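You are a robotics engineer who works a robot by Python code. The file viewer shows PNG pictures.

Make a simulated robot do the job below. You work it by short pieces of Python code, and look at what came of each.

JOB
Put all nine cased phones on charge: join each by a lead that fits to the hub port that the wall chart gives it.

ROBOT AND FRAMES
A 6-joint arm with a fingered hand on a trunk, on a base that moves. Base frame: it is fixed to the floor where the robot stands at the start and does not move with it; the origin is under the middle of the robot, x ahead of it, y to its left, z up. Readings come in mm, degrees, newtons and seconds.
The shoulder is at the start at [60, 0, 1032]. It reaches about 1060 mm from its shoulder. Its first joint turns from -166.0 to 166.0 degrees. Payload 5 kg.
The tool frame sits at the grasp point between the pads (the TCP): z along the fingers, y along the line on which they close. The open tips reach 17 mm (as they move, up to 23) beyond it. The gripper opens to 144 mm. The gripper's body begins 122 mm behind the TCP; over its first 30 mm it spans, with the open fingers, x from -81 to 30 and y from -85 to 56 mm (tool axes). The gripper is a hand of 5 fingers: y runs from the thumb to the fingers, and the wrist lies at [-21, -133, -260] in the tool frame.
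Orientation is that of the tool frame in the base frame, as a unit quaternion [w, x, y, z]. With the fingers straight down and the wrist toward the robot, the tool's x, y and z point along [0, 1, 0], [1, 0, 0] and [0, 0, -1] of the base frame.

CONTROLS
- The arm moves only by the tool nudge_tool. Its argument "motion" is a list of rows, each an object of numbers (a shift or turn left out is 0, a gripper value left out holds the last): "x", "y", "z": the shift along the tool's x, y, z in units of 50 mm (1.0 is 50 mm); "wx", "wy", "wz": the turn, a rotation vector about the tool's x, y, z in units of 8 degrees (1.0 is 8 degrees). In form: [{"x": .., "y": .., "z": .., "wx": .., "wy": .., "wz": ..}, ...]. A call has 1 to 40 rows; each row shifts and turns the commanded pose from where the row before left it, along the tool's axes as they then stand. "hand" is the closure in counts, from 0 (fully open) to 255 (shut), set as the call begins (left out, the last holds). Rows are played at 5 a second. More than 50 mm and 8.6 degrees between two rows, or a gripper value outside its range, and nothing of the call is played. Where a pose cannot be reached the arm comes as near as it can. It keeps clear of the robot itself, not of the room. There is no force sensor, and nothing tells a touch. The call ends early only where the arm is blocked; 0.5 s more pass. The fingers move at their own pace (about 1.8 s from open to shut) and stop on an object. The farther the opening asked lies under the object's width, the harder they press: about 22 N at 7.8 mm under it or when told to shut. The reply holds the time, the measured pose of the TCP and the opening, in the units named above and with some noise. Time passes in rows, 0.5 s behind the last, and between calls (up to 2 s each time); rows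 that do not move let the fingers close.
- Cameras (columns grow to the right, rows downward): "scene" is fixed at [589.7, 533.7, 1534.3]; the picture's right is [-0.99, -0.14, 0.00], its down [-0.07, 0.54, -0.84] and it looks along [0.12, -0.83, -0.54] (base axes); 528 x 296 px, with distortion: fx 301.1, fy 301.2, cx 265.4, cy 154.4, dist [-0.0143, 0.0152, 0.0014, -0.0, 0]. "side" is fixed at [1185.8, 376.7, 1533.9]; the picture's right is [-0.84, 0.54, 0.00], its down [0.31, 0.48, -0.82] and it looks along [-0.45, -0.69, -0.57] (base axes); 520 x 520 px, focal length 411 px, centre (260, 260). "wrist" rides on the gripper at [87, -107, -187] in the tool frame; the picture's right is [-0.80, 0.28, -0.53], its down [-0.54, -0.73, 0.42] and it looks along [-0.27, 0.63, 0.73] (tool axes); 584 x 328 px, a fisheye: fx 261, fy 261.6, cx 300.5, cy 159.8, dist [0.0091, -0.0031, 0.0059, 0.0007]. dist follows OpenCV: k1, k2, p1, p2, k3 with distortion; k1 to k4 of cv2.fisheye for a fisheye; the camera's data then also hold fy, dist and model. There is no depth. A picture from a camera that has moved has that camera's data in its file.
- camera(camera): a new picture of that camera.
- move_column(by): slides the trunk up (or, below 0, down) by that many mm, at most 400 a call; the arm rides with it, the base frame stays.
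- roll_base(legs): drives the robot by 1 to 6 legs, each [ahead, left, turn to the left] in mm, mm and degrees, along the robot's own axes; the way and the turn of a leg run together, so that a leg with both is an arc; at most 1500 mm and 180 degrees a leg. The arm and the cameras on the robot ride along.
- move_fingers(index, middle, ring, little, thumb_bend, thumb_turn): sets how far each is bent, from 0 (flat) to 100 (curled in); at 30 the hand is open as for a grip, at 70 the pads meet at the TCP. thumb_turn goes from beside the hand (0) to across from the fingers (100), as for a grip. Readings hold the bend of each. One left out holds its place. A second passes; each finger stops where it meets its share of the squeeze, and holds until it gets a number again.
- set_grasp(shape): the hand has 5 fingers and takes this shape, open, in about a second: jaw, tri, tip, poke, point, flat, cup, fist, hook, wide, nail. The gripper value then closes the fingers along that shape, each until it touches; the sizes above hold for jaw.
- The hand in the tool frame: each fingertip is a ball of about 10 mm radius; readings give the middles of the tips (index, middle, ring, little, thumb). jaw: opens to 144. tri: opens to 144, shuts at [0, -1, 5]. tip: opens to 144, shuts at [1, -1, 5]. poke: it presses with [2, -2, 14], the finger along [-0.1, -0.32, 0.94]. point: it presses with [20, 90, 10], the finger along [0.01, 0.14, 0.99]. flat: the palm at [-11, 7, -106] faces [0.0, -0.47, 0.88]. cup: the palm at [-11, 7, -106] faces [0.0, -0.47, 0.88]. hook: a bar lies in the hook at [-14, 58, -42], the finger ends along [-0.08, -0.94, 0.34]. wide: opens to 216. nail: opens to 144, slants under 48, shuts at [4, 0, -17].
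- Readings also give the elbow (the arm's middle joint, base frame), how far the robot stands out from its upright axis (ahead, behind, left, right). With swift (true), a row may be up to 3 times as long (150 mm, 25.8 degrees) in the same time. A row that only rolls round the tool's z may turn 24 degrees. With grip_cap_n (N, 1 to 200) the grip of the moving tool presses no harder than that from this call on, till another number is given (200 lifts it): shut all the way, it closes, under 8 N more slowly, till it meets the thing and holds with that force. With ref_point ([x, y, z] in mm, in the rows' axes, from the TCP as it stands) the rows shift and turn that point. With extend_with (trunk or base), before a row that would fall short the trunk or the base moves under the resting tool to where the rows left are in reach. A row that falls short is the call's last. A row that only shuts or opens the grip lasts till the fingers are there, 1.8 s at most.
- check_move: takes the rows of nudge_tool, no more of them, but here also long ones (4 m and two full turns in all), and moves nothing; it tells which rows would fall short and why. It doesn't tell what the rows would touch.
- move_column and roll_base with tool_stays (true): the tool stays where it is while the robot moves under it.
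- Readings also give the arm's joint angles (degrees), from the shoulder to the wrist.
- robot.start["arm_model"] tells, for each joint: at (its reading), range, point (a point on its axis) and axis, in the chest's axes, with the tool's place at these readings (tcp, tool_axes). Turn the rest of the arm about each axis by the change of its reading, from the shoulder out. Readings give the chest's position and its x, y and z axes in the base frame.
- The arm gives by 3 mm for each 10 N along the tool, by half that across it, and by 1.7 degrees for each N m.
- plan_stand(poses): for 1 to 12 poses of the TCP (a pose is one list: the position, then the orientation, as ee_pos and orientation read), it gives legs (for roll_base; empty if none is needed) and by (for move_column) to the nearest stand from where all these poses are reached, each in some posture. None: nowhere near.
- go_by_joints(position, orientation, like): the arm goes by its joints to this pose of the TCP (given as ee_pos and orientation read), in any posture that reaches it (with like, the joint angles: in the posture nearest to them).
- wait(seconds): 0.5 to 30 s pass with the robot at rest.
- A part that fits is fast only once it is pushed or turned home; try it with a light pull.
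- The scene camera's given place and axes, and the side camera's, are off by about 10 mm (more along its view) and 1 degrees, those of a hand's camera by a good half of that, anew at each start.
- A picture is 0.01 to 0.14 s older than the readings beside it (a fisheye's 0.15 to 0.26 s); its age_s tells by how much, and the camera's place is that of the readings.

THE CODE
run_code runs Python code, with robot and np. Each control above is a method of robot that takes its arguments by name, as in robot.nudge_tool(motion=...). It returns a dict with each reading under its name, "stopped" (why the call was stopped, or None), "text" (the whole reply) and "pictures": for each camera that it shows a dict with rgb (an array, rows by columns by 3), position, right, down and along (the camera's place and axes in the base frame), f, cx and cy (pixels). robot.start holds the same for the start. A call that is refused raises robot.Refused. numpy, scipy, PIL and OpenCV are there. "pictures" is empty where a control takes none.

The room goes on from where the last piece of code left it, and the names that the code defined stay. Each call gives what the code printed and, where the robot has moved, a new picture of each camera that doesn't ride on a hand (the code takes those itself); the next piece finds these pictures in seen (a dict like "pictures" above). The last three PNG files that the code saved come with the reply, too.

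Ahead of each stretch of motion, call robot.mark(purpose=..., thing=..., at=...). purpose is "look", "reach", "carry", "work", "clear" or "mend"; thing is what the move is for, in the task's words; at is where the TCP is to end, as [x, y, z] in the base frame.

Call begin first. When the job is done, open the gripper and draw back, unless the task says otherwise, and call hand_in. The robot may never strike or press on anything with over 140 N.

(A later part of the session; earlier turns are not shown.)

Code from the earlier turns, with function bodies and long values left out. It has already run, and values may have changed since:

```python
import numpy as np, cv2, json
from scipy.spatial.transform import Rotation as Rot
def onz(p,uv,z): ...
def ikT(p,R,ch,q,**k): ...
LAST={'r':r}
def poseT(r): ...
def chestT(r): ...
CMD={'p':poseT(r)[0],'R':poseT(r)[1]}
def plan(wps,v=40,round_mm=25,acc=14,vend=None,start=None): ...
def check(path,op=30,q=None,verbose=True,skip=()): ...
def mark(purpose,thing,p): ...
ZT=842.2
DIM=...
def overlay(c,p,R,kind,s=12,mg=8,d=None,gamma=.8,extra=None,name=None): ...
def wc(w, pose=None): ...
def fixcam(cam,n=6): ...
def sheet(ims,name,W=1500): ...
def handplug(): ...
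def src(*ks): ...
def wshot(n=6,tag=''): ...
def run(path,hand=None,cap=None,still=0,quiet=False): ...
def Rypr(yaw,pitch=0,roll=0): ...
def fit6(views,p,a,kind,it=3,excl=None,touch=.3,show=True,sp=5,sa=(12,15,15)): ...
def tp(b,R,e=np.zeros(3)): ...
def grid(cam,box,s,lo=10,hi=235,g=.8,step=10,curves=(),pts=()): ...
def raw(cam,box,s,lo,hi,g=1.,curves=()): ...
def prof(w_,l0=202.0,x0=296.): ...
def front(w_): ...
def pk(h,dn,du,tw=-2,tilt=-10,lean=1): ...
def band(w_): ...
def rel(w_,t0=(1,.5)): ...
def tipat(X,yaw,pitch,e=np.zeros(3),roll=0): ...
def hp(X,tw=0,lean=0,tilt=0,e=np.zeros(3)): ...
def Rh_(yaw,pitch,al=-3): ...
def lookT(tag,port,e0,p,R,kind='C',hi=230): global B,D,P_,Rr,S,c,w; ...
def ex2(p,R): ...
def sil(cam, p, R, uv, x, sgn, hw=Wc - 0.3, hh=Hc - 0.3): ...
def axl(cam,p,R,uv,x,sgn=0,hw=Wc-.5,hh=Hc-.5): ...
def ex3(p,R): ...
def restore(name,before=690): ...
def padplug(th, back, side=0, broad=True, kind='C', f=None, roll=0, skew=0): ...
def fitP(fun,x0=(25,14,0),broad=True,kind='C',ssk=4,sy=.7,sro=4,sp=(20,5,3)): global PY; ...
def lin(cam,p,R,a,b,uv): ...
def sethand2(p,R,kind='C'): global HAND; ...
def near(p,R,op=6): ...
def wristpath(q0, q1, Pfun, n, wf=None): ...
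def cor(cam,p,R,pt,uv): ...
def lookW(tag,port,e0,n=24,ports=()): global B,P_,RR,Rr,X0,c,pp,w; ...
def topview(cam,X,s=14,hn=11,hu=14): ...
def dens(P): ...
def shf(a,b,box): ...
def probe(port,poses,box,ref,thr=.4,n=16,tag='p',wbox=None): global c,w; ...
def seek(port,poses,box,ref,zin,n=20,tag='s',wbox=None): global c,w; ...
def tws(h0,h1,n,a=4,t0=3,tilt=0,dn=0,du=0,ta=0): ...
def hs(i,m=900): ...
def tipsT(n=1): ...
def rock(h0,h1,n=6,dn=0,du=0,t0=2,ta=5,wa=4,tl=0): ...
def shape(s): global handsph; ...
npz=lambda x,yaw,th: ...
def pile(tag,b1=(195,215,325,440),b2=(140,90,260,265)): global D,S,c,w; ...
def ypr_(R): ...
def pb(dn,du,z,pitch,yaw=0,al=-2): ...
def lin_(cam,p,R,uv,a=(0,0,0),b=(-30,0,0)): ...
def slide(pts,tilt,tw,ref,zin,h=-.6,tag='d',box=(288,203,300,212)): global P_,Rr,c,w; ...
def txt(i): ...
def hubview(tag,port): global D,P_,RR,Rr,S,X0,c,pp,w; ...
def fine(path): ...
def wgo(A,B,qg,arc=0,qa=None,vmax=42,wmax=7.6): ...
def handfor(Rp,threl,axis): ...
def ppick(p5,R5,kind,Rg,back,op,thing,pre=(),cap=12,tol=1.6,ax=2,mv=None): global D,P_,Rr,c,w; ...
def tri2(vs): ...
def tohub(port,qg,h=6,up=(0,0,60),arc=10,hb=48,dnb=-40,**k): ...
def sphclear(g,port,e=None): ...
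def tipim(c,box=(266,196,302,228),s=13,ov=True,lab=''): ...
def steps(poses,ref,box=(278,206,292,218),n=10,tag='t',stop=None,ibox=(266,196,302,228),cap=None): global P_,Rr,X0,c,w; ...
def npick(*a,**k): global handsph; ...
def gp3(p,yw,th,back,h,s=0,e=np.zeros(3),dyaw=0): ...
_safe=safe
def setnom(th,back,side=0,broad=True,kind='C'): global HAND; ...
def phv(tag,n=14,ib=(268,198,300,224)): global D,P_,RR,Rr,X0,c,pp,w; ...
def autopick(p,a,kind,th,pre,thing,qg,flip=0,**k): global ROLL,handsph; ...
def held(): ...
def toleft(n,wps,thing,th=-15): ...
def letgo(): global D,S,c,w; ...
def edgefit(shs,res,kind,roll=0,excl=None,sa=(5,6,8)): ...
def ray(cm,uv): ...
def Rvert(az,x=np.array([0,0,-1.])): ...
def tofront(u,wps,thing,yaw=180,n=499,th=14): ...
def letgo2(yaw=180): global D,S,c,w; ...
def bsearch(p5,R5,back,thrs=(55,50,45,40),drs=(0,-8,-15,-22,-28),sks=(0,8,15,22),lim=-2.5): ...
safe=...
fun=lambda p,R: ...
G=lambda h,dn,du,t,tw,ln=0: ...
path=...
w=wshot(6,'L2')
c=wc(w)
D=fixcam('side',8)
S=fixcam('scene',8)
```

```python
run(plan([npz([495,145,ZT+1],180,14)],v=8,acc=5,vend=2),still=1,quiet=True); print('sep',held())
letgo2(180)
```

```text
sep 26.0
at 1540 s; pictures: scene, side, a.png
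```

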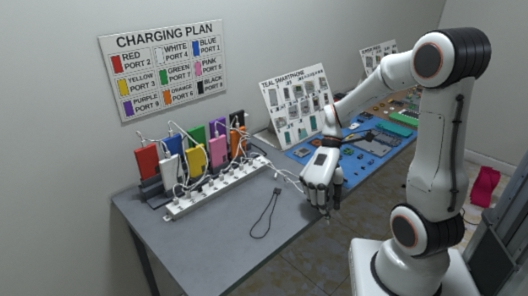

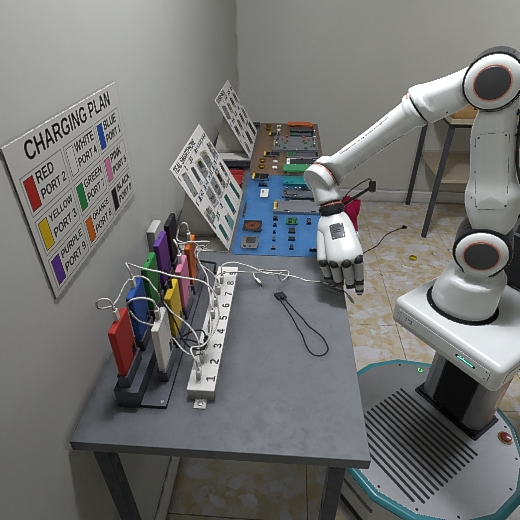

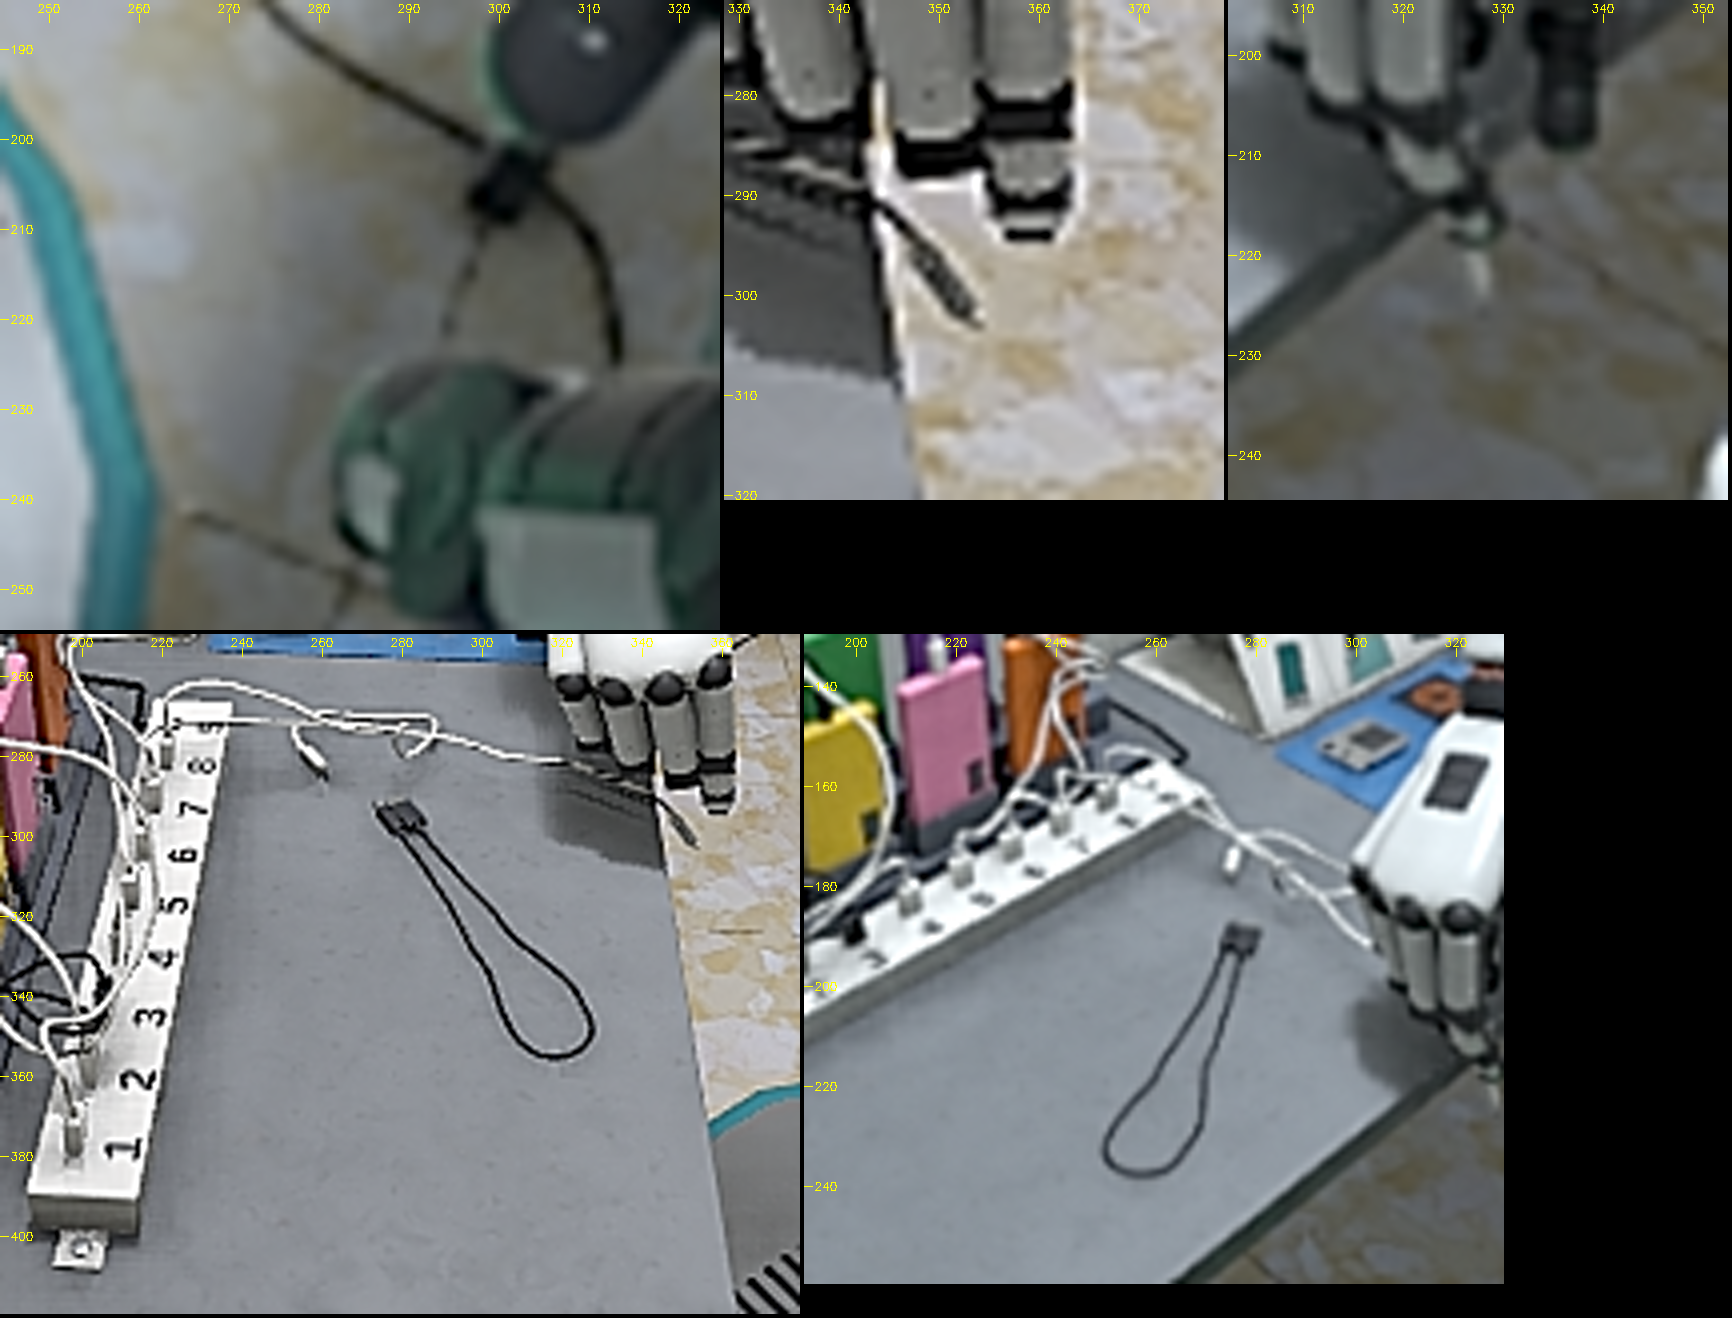

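```python
sh_=tri2([(D,(352.3,300.8)),(S,(327.8,223.2))]); re_=tri2([(D,(347,293.8)),(S,(326,216.5))]); d=sh_-re_
a0=[np.degrees(np.arctan2(d[1],d[0])),np.degrees(np.arctan2(-d[2],np.hypot(*d[:2]))),0]; print(a0,np.linalg.norm(d))
ims=[]
for ro in (-50,0,50):
    p5,a5=fit6([D],sh_,[a0[0],a0[1],ro],'C',touch=1e3,show=False,sp=1.5,sa=(6,6,15)); ims+=[overlay(x,p5,Rypr(*a5),'C',s=s_,mg=5) for x,s_ in ((D,18),(S,18))]
sheet(ims+[overlay(c,p5,Rypr(*a5),'C',s=8,mg=15)],'a.png',1960)
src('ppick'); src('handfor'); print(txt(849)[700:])
```

```text
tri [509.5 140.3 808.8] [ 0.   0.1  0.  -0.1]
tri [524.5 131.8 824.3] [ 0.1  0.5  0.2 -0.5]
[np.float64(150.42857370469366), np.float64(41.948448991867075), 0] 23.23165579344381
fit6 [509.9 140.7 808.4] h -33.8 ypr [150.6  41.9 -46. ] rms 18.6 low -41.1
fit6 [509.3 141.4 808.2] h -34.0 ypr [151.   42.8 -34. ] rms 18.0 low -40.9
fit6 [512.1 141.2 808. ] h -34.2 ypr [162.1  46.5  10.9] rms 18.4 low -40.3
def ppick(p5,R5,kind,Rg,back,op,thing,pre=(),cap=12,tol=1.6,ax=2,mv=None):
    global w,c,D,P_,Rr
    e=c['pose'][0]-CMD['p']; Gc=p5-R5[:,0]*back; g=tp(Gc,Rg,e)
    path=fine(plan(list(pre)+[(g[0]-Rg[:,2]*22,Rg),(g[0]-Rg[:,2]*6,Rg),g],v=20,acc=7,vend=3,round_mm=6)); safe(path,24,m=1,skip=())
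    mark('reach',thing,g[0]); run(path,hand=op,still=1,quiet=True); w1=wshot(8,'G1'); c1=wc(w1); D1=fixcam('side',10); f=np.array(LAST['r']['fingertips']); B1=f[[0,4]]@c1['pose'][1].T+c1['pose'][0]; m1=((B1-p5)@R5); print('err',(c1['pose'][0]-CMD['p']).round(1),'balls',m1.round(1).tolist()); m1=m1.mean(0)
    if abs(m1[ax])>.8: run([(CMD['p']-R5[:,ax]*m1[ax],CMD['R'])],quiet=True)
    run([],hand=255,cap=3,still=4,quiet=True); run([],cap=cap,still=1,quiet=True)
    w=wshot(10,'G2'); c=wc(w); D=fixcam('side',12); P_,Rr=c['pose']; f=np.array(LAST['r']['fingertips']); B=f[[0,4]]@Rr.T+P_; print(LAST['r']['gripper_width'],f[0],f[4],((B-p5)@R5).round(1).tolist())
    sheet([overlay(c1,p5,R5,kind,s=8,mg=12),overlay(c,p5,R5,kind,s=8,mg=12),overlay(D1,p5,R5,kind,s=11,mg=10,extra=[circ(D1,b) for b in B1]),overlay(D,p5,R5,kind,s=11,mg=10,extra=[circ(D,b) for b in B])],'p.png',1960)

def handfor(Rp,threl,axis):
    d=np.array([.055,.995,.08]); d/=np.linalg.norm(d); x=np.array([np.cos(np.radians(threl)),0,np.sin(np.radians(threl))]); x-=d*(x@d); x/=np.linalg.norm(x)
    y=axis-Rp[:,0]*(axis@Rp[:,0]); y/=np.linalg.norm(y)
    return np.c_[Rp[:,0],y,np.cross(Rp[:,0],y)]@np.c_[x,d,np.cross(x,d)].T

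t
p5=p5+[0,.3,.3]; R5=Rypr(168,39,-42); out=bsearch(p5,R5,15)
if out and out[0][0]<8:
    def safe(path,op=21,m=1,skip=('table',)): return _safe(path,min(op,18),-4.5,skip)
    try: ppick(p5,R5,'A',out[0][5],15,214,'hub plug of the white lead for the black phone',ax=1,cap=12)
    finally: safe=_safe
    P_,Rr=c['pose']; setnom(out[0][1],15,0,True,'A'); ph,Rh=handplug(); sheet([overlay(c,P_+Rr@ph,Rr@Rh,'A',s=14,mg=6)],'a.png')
at 1540 s; pictures: a.png
```

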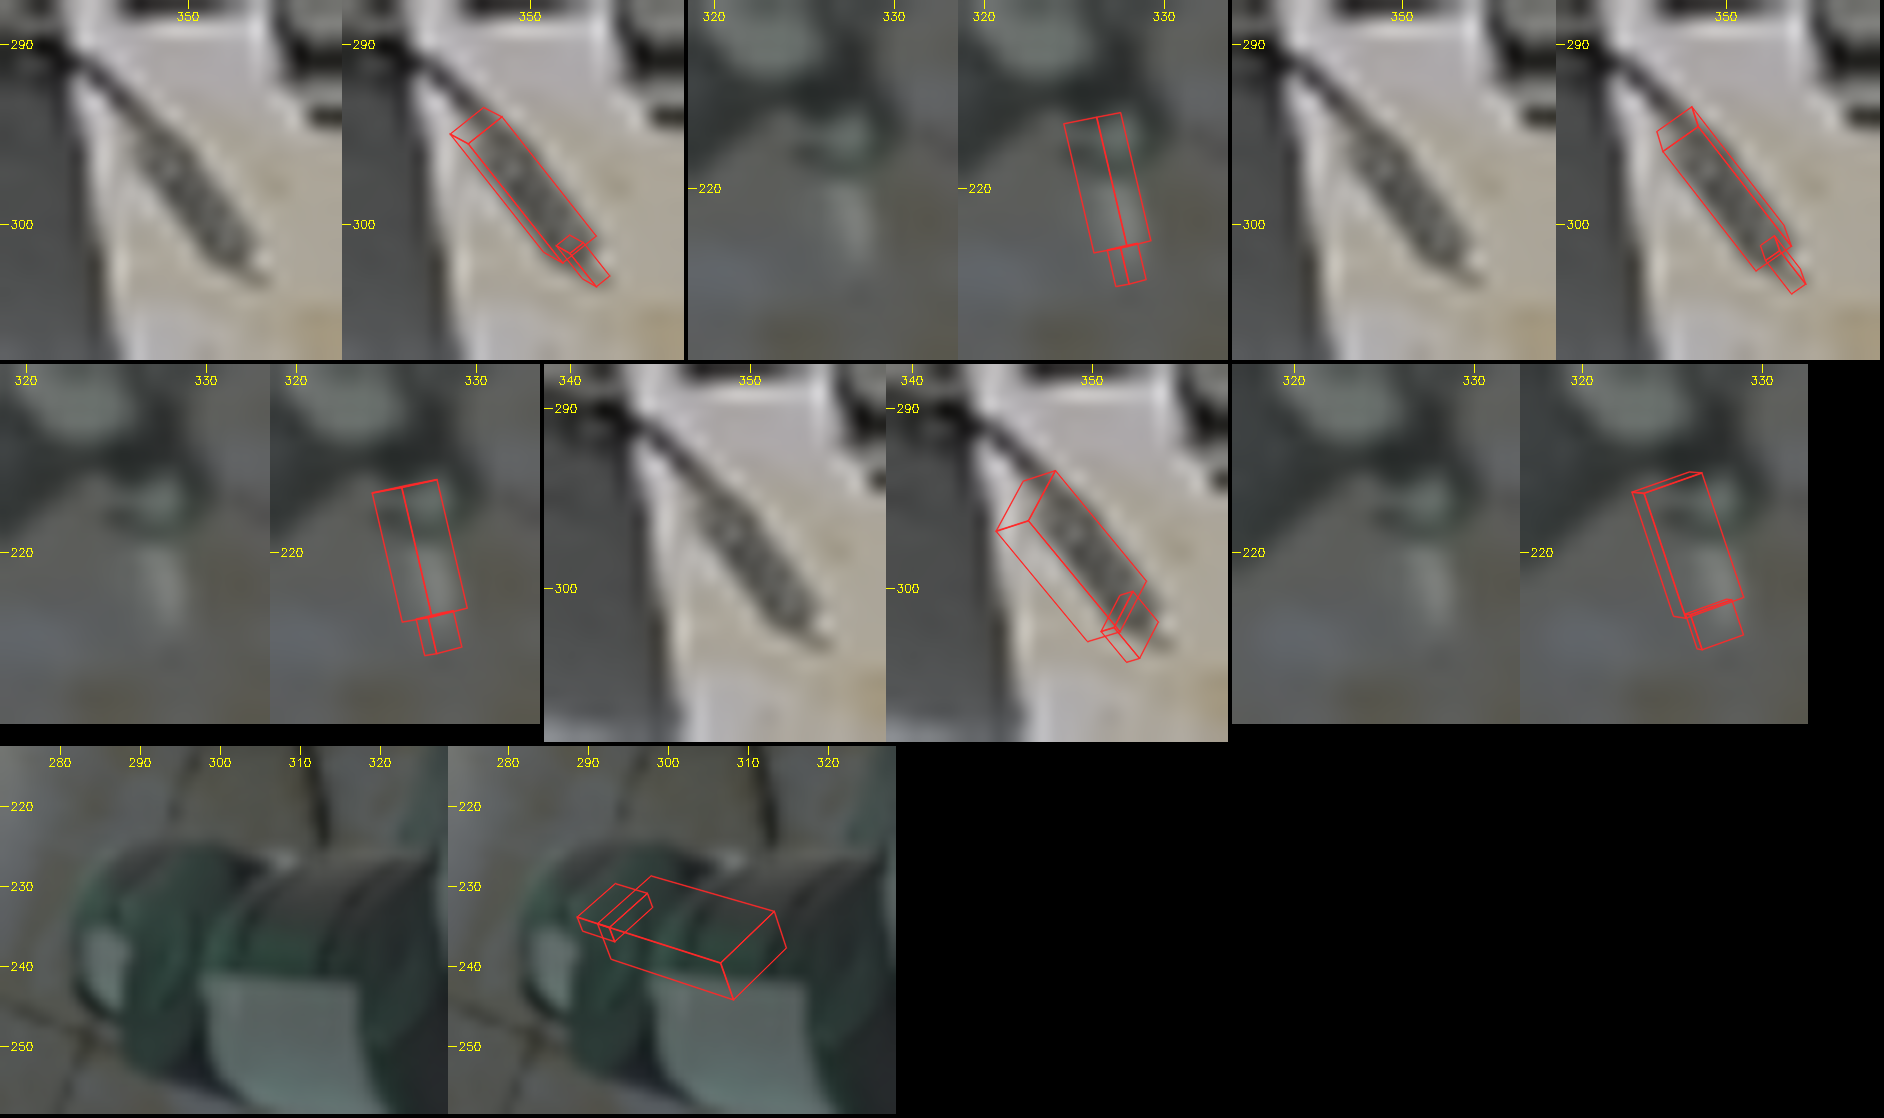

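```python
p5=np.array([509.6,141,808.4]); a5=np.array([155,42,-41.]); R5=Rypr(*a5); out=bsearch(p5,R5,13.5)
if out:
    Rg=out[0][5]; g=tp(p5-R5[:,0]*13.5,Rg); pre_=(g[0]-Rg[:,2]*28-Rg[:,0]*6,Rg); path=fine(plan([pre_],v=20,acc=8,vend=3)); _safe(path,18,-3,())
    mark('reach','phone plug of the white lead for the green phone',g[0]); run(path,hand=210,still=1,quiet=True)
    w=wshot(12,'E1'); c=wc(w); D=fixcam('side',14); S=fixcam('scene',10)
    sheet([overlay(x,p5,R5,'C',s=s_,mg=m_) for x,s_,m_ in ((c,12,10),(D,16,5),(S,16,5))],'a.png',1960)
```

```text
[]
at 1540 s; pictures: none, as the robot has not moved
```

```python
ax=R5[:,2]*np.sign(R5[1,2]); print(ax.round(2),R5.round(2))
for sg in (1,-1):
  for thr in (55,40):
    for dr in (0,-20,20):
        Q=Rot.from_rotvec(np.radians(dr)*R5[:,0]).as_matrix(); Rg=handfor(R5,thr,sg*Q@ax); e_,wo,qs=check([tp(p5-R5[:,0]*13.5,Rg)],16,verbose=False); print(sg,thr,dr,round(e_,1),wo['table'],np.round(qs[0]),'z',Rg[:,2].round(2),'y',Rg[:,1].round(2))
for thr in (55,40):
    for dr in (0,-20,20):
        Q=Rot.from_rotvec(np.radians(dr)*R5[:,0]).as_matrix(); Rg=handfor(R5,thr,Q@R5[:,1]*np.sign(R5[1,1])); e_,wo,qs=check([tp(p5-R5[:,0]*13.5,Rg)],16,verbose=False); print('narrow',thr,dr,round(e_,1),wo['table'],np.round(qs[0]),'z',Rg[:,2].round(2),'y',Rg[:,1].round(2))
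```

```text
[ 0.73  0.38 -0.56] [[-0.67  0.08 -0.73]
 [ 0.31 -0.87 -0.38]
 [-0.67 -0.49  0.56]]
1 55 0 0.0 (-12.0, 21, 0) [ 49.  -7. 145.  -5.  42. -52.] z [-0.45 -0.21 -0.87] y [ 0.8   0.35 -0.49]
1 55 -20 0.0 (-11.0, 3, 0) [ 62.  -6. 145.  18.  50. -99.] z [-0.31 -0.09 -0.95] y [ 0.73  0.62 -0.29]
1 55 20 0.0 (-13.0, 6, 0) [ 37.  -1. 140. -31.  50. -12.] z [-0.59 -0.28 -0.75] y [ 0.78  0.03 -0.63]
1 40 0 47.9 (-12.8, 6, 0) [ 38. -14. 147. -23.  35. -32.] z [-0.31 -0.43 -0.85] y [ 0.79  0.37 -0.48]
1 40 -20 93.3 (-11.0, 3, 0) [ 56. -19. 147.  20.  38. -97.] z [-0.13 -0.27 -0.95] y [ 0.72  0.64 -0.28]
1 40 20 0.0 (-13.0, 6, 0) [ 26.  -1. 143. -47.  52.   1.] z [-0.51 -0.52 -0.69] y [ 0.78  0.06 -0.62]
-1 55 0 658.3 (-50.0, 97, 0) [  53.   53.  101.  -59.  164. -172.] z [-0.65  0.72 -0.22] y [-0.67 -0.41  0.62]
-1 55 -20 748.6 (-50.0, 98, 0) [  43.   52.  103.  -64.  164. -172.] z [-0.79  0.6  -0.14] y [-0.59 -0.68  0.42]
-1 55 20 562.0 (-50.0, 97, 0) [  60.   54.  100.  -51.  164. -172.] z [-0.5   0.79 -0.34] y [-0.65 -0.09  0.76]
-1 40 0 698.4 (-50.0, 96, 0) [  60.   57.  102.  -58.  164. -172.] z [-0.55  0.84 -0.01] y [-0.67 -0.43  0.61]
-1 40 -20 792.0 (-50.0, 96, 0) [  51.   56.  103.  -65.  164. -172.] z [-0.73  0.67  0.1 ] y [-0.59 -0.7   0.4 ]
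-1 40 20 600.6 (-50.0, 96, 0) [  67.   57.  102.  -48.  164. -172.] z [-0.35  0.92 -0.17] y [-0.66 -0.11  0.75]
narrow 55 0 110.3 (2.0, 17, 0) [  79.   33.  119.    1.  113. -172.] z [-0.13  0.54 -0.83] y [-0.01  0.83  0.55]
narrow 55 -20 235.7 (-16.0, 17, 0) [  75.   43.  109.  -14.  133. -172.] z [-0.19  0.69 -0.7 ] y [-0.26  0.65  0.71]
narrow 55 20 0.0 (3.1, 3, 0) [  80.   21.  129.   13.   94. -171.] z [-0.12  0.37 -0.92] y [0.24 0.91 0.33]
narrow 40 0 172.7 (8.1, 11, 0) [  86.   28.  127.    9.  108. -172.] z [ 0.13  0.56 -0.82] y [-0.03  0.83  0.56]
narrow 40 -20 286.3 (0.6, 17, 0) [  82.   41.  115.   -7.  130. -172.] z [ 0.05  0.76 -0.65] y [-0.28  0.64  0.72]
narrow 40 20 69.6 (5.8, 0, 0) [  86.   14.  138.   22.   89. -172.] z [ 0.13  0.32 -0.94] y [0.22 0.91 0.35]
at 1540 s; pictures: none, as the robot has not moved
```

```python
print([np.round(onz(D,uv,ZT),1) for uv in ((343.3,291),(345.6,304),(347.3,315))]); sheet([grid(D,(330,280,360,320),16,step=5,curves=[[[536,100,ZT],[536,220,ZT]],[[541,100,ZT],[541,220,ZT]]])],'a.png')
res=[]
for thr in (62,55,48,42):
  for dr in (-24,-30,-36):
    for sk in (-20,-10,0,10,20):
        Q=Rot.from_rotvec(np.radians(dr)*R5[:,0]).as_matrix(); wv=np.cross(R5[:,0],Q@ax); Q2=Rot.from_rotvec(np.radians(-sk)*wv).as_matrix(); Rg=Q2@handfor(R5,thr,Q@ax)
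        e_,wo,qs=check([tp(p5-R5[:,0]*12,Rg)],14,verbose=False)
        if e_<.5: res.append((wo['table'][0],wo['table'][1],thr,dr,sk,round(qs[0][2]),round(qs[0][5])))
res.sort(reverse=True); print(res[:28])
```

```text
[array([[537.8, 140.6, 842.2]]), array([[537.5, 193.9, 842.2]]), array([[537.8, 235.8, 842.2]])]
[(-7.3, 3, 48, -36, 10, 143, -124), (-8.9, 3, 48, -36, 0, 147, -133), (-9.2, 3, 62, -36, -20, 144, -142), (-9.9, 3, 48, -30, 10, 144, -113), (-10.2, 21, 42, -36, 20, 144, -120), (-10.2, 3, 55, -36, 10, 139, -120), (-11.0, 3, 62, -24, -10, 145, -115), (-11.0, 3, 62, -30, -10, 143, -125), (-11.0, 3, 62, -36, 0, 138, -125), (-11.0, 3, 62, -36, -10, 141, -133), (-11.0, 3, 55, -24, 0, 145, -107), (-11.0, 3, 55, -30, 0, 144, -118), (-11.0, 3, 55, -36, 0, 142, -128), (-11.0, 3, 55, -36, -10, 146, -137), (-11.1, 21, 62, -30, 0, 139, -116), (-12.0, 21, 62, -24, 10, 135, -98), (-12.0, 21, 62, -24, 0, 140, -106), (-12.0, 21, 62, -30, 20, 131, -102), (-12.0, 21, 62, -30, 10, 135, -108), (-12.0, 21, 62, -36, 20, 131, -111), (-12.0, 21, 62, -36, 10, 134, -117), (-12.0, 21, 55, -24, 20, 135, -94), (-12.0, 21, 55, -24, 10, 140, -99), (-12.0, 21, 55, -30, 20, 135, -104), (-12.0, 21, 55, -30, 10, 139, -110), (-12.0, 21, 55, -36, 20, 135, -114), (-12.0, 21, 48, -24, 20, 139, -94), (-12.0, 21, 48, -24, 10, 144, -100)]
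at 1540 s; pictures: a.png
```

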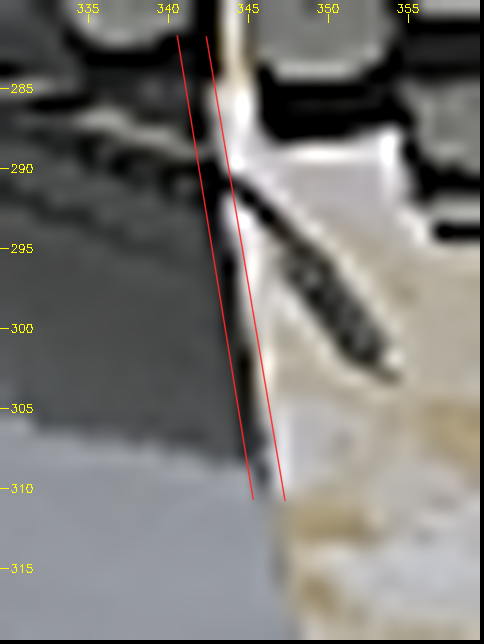

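```python
res=[]
for thr in (55,50,45):
  for dr in (-42,-47,-52):
    for sk in (0,6,12,18):
      for bk in (11,):
        Q=Rot.from_rotvec(np.radians(dr)*R5[:,0]).as_matrix(); wv=np.cross(R5[:,0],Q@ax); Q2=Rot.from_rotvec(np.radians(-sk)*wv).as_matrix(); Rg=Q2@handfor(R5,thr,Q@ax)
        e_,wo,qs=check([tp(p5-R5[:,0]*bk-Rg[:,1]*1.5,Rg)],17,verbose=False)
        if e_<.5: res.append((wo['table'][0],wo['table'][1],thr,dr,sk,round(qs[0][2]),round(qs[0][5])))
res.sort(reverse=True); print(res[:28]); print(DIM['C'])
```

```text
[(2.3, 3, 45, -52, 12, 142, -152), (1.4, 21, 45, -52, 18, 141, -149), (0.8, 3, 45, -52, 6, 143, -156), (-0.0, 3, 50, -52, 12, 139, -148), (-0.0, 3, 45, -47, 12, 143, -144), (-0.2, 3, 45, -52, 0, 144, -160), (-1.4, 3, 50, -52, 6, 140, -151), (-1.4, 3, 45, -47, 6, 144, -149), (-1.5, 21, 50, -52, 18, 138, -144), (-2.2, 21, 45, -47, 18, 142, -140), (-2.3, 3, 55, -52, 12, 135, -144), (-2.3, 3, 50, -47, 12, 140, -140), (-2.3, 3, 45, -42, 12, 144, -136), (-2.4, 3, 50, -52, 0, 140, -155), (-2.5, 3, 45, -47, 0, 146, -153), (-3.6, 3, 55, -52, 6, 136, -147), (-3.6, 3, 50, -47, 6, 141, -144), (-3.6, 3, 45, -42, 6, 146, -140), (-4.5, 3, 55, -47, 12, 136, -136), (-4.6, 21, 50, -42, 12, 141, -132), (-4.6, 3, 55, -52, 0, 137, -151), (-4.6, 3, 50, -47, 0, 142, -148), (-4.7, 21, 55, -52, 18, 134, -140), (-5.1, 21, 50, -47, 18, 138, -136), (-5.7, 3, 55, -47, 6, 138, -140), (-5.7, 3, 50, -42, 6, 142, -137), (-5.9, 21, 45, -42, 18, 143, -131), (-6.6, 3, 50, -42, 0, 144, -141)]
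{'L': 23.2, 'W': 11.6, 'H': 6.5, 'l': 6.5, 'w': 8.3, 'h': 2.6, 'rl': 8.0, 'rd': 4.5}
at 1540 s; pictures: none, as the robot has not moved
```

```python
def gsel(p5,R5,thr,dr,sk):
    ax=R5[:,2]*np.sign(R5[1,2]); Q=Rot.from_rotvec(np.radians(dr)*R5[:,0]).as_matrix(); wv=np.cross(R5[:,0],Q@ax); Q2=Rot.from_rotvec(np.radians(-sk)*wv).as_matrix(); return Q2@handfor(R5,thr,Q@ax)
Rg=gsel(p5,R5,45,-42,12); g=tp(p5-R5[:,0]*11-Rg[:,1]*1.5,Rg); pre_=(g[0]-Rg[:,2]*24+[-3,0,0],Rg); path=fine(plan([pre_],v=20,acc=8,vend=3)); _safe(path,18,-3,())
mark('reach','phone plug of the white lead for the green phone',g[0]); run(path,hand=216,still=1,quiet=True)
w=wshot(12,'E1'); c=wc(w); D=fixcam('side',14); S=fixcam('scene',10); print((c['pose'][0]-CMD['p']).round(1),LAST['r']['gripper_width'])
sheet([overlay(x,p5,R5,'C',s=s_,mg=m_) for x,s_,m_ in ((c,12,10),(D,16,5),(S,16,5))],'a.png',1960)
```

```text
rows 11 ikerr 0.0 qend [  66.   -7.  143.   17.   64. -134.] qmin [  62.   -7.  129.   -1.   64. -148.] qmax [  66.    6.  143.   17.   90. -134.] dq [1. 2. 2. 2. 3. 2.]
  clear {'table': (2.6, 1, 10)}
[-0.5 -3.7  0.9] 23.1
at 1543 s; pictures: scene, side, a.png
```

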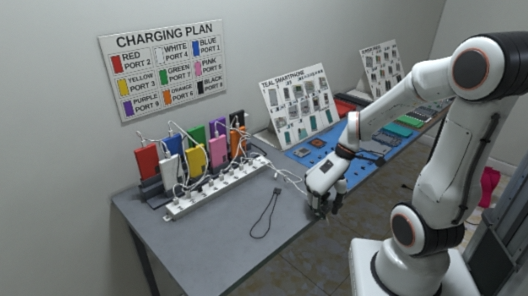

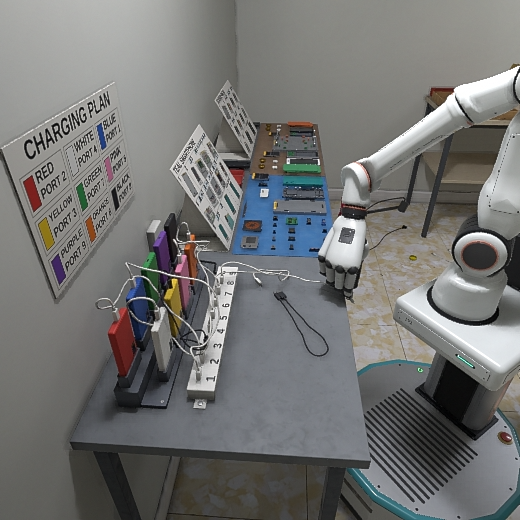

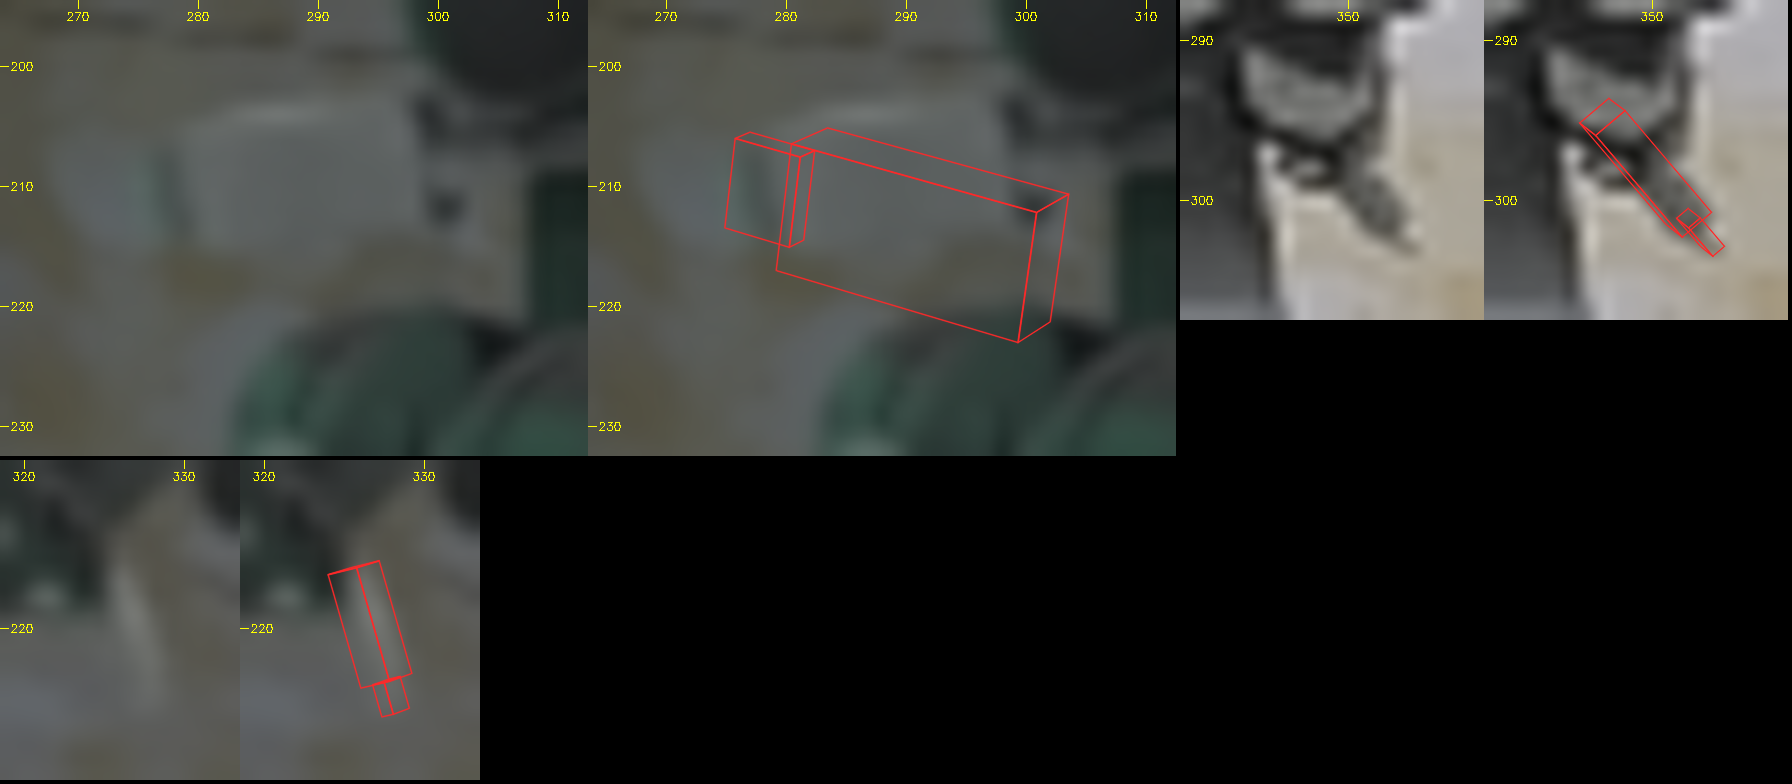

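```python
sh_=tri2([(c,(277.5,211)),(D,(352.3,300.8)),(S,(327.8,223.0))]); re_=tri2([(c,(299,208.3)),(D,(347,293.8))]); d=sh_-re_
a0=[np.degrees(np.arctan2(d[1],d[0])),np.degrees(np.arctan2(-d[2],np.hypot(*d[:2]))),-45]; print(a0,np.linalg.norm(d))
p5=sh_.copy(); ims=[grid(c,(262,194,310,226),12,lo=60,hi=135,g=1,step=10)]
for ro in (-30,-45,-60): ims.append(overlay(c,p5,Rypr(a0[0],a0[1],ro),'C',s=12,mg=5).copy())
R5=Rypr(*a0); sheet(ims+[overlay(x,p5,R5,'C',s=16,mg=5) for x in (D,S)],'a.png',1960)
res=[]
for thr in (55,50,45):
  for dr in (-20,-28,-35,-42):
    for sk in (-8,0,8,16):
        Rg=gsel(p5,R5,thr,dr,sk); e_,wo,qs=check([tp(p5-R5[:,0]*11.5-Rg[:,1]*1.,Rg)],17,verbose=False)
        if e_<.5: res.append((wo['table'][0],wo['table'][1],thr,dr,sk,round(qs[0][2]),round(qs[0][5])))
res.sort(reverse=True); print(res[:28])
```

```text
tri [506.4 140.7 807.9] [0.8 0.2 1.1 0.5 0.7 0.9]
tri [521.  140.9 829. ] [0.8 0.4 2.  1.3]
[np.float64(-179.34023945470972), np.float64(55.38402616230823), -45] 25.681172103729462
[(11.6, 21, 55, -42, 0, 140, -167), (10.9, 21, 50, -35, 0, 147, -166), (9.9, 3, 55, -35, -8, 143, -166), (9.0, 21, 50, -42, 8, 144, -168), (8.7, 21, 55, -35, 0, 143, -160), (7.1, 3, 55, -28, -8, 147, -160), (6.2, 21, 55, -42, 8, 141, -161), (5.8, 21, 55, -28, 0, 146, -152), (5.0, 21, 50, -35, 8, 147, -159), (4.7, 21, 50, -42, 16, 144, -161), (2.7, 21, 55, -35, 8, 143, -153), (0.7, 21, 55, -42, 16, 141, -155), (-0.7, 21, 55, -28, 8, 146, -143), (-1.3, 21, 50, -35, 16, 147, -151), (-3.9, 21, 55, -35, 16, 143, -145), (-7.8, 21, 55, -28, 16, 145, -134), (-12.0, 21, 55, -20, 16, 147, -119)]
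at 1543 s; pictures: a.png
```

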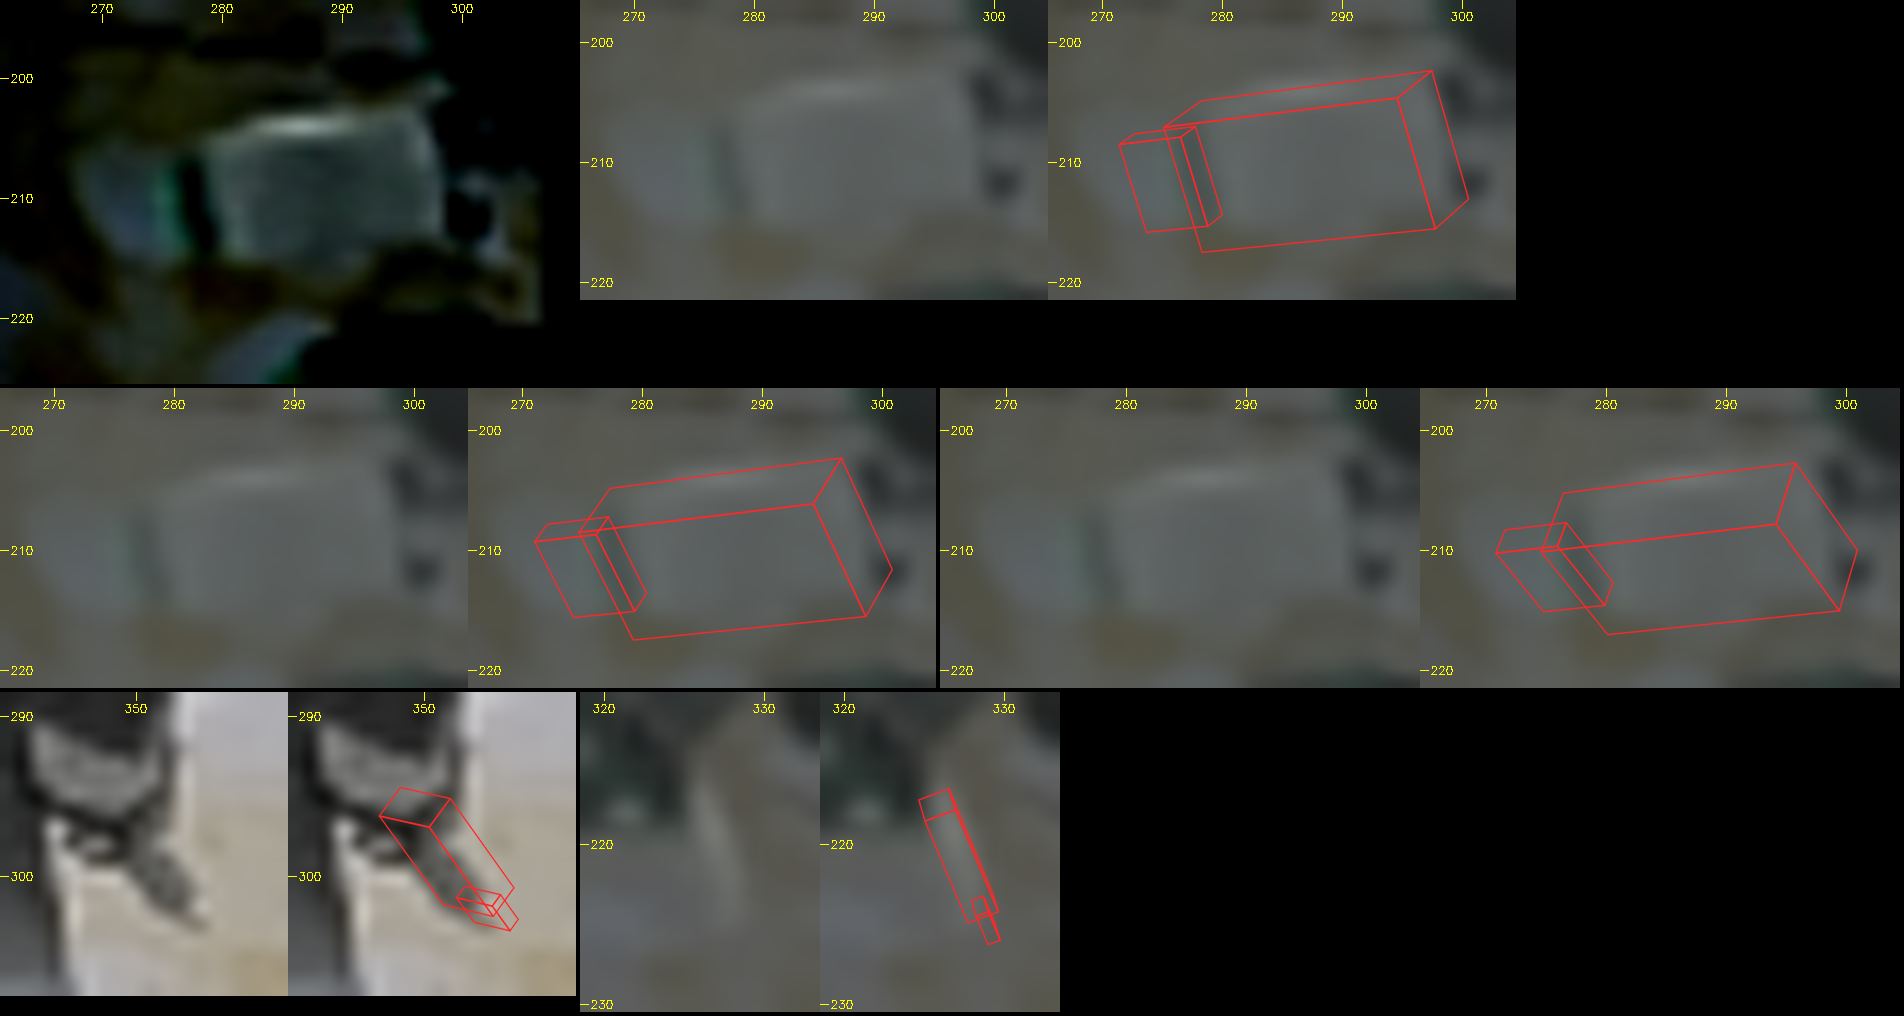

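```python
p5=np.array([507.2,140.7,808.6]); R5=Rypr(180,52,-25); ch=chestT(LAST['r']); print(type(ch),LAST['r'].keys()); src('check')
for thr in (55,48,42):
  for dr in (-25,-33,-40):
    for sk in (-10,0):
        Rg=gsel(p5,R5,thr,dr,sk); g=tp(p5-R5[:,0]*11.5-Rg[:,1]*1.,Rg); e_,wo,qs=check([g],16,verbose=False)
        qq=[ikT(g[0]-[0,0,dz],g[1],ch,qs[0])[:2] for dz in (50,100)]
        print(thr,dr,sk,wo['table'][:2],round(e_),[(q[[2,4,5]].round(0).tolist(),round(e)) for q,e in qq])
```

```text
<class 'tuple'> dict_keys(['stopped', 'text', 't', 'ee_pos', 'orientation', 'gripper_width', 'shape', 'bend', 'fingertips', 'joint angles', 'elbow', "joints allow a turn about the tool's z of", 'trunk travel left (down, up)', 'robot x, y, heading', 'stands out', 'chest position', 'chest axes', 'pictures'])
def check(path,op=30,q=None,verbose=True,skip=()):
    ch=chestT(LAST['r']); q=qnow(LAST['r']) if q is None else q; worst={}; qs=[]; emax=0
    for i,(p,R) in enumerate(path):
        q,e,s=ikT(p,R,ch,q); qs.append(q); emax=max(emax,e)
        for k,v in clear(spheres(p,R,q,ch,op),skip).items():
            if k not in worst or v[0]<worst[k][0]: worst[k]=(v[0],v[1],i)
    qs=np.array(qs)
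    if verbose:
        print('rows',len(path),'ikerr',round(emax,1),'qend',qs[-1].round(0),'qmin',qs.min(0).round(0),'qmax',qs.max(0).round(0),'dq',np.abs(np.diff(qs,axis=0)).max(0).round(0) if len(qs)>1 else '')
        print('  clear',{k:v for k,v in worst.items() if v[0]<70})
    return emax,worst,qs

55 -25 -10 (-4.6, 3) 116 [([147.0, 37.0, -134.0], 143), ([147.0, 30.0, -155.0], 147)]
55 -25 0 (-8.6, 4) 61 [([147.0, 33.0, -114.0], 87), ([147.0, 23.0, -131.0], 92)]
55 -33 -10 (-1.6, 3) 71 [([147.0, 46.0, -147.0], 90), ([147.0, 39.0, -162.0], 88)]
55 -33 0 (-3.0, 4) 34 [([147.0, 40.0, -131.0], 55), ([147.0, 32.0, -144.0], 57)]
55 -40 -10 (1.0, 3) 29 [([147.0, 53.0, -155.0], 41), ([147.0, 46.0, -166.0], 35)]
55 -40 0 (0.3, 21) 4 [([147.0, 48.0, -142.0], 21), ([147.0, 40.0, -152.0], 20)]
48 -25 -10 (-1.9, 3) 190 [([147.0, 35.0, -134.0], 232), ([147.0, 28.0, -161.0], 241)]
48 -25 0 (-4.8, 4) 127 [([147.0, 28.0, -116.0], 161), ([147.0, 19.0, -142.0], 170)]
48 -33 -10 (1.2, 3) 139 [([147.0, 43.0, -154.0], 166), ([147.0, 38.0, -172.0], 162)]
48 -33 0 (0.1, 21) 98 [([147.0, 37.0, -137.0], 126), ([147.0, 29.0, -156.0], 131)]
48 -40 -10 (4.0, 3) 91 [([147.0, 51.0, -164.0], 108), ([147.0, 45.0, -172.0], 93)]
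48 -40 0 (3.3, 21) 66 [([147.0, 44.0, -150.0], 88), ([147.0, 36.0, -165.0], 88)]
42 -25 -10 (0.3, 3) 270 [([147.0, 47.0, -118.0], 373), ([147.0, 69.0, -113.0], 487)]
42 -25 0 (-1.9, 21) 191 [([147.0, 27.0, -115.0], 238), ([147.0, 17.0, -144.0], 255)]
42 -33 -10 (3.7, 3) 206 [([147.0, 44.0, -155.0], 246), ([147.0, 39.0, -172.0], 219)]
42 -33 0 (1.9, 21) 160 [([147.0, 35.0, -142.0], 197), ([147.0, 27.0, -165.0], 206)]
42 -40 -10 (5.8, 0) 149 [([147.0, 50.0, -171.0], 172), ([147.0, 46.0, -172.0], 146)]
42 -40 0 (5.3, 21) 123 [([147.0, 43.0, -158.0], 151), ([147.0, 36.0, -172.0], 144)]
at 1543 s; pictures: none, as the robot has not moved
```

```python
Rg=gsel(p5,R5,56,-39,1); e=c['pose'][0]-CMD['p']; print(check([tp(p5-R5[:,0]*11.5,Rg,e)],16))
def safe(path,op=21,m=1,skip=('table',)): return _safe(path,min(op,18),-4.5,skip)
try: ppick(p5,R5,'C',Rg,11.5,220,'phone plug of the white lead for the green phone',ax=1,cap=12)
finally: safe=_safe
P_,Rr=c['pose']; setnom(56,11.5,0,True,'C'); ph,Rh=handplug(); sheet([overlay(c,P_+Rr@ph,Rr@Rh,'C',s=16,mg=6,gamma=.6)],'a.png'); print(held())
```

```text
rows 1 ikerr 0.3 qend [  62.   -8.  147.   20.   55. -131.] qmin [  62.   -8.  147.   20.   55. -131.] qmax [  62.   -8.  147.   20.   55. -131.] dq 
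  clear {'table': (-2.6, 21, 0)}
(np.float64(0.2776065650973443), {'table': (-2.6, 21, 0), 'wall': (463.8, 66, 0), 'hub': (216.0, 66, 0), 'front': (315.8, 66, 0), 'back': (373.8, 66, 0), 'rack': (308.3, 66, 0), 'sign': (330.8, 67, 0), 'sock': (435.3, 66, 0), 'plate': (288.0, 66, 0)}, array([[  61.96,   -7.9 ,  147.  ,   20.37,   55.43, -131.16]]))
rows 5 ikerr 0.3 qend [  62.   -8.  147.   20.   55. -131.] qmin [  61.  -10.  144.   17.   55. -133.] qmax [  65.   -8.  147.   20.   63. -130.] dq [2. 2. 1. 1. 3. 2.]
  clear {'table': (-2.6, 21, 4)}
err [-2.8 -1.8  1.3] balls [[-11.0, -15.0, -14.5], [-10.3, 10.3, 15.8]]
3.9 [ 1.9 11.   5.9] [ -1.4 -13.6   3.9] [[-10.6, -5.9, -8.9], [-12.3, 11.0, 9.4]]
24.6
at 1547 s; pictures: scene, side, p.png, a.png
```

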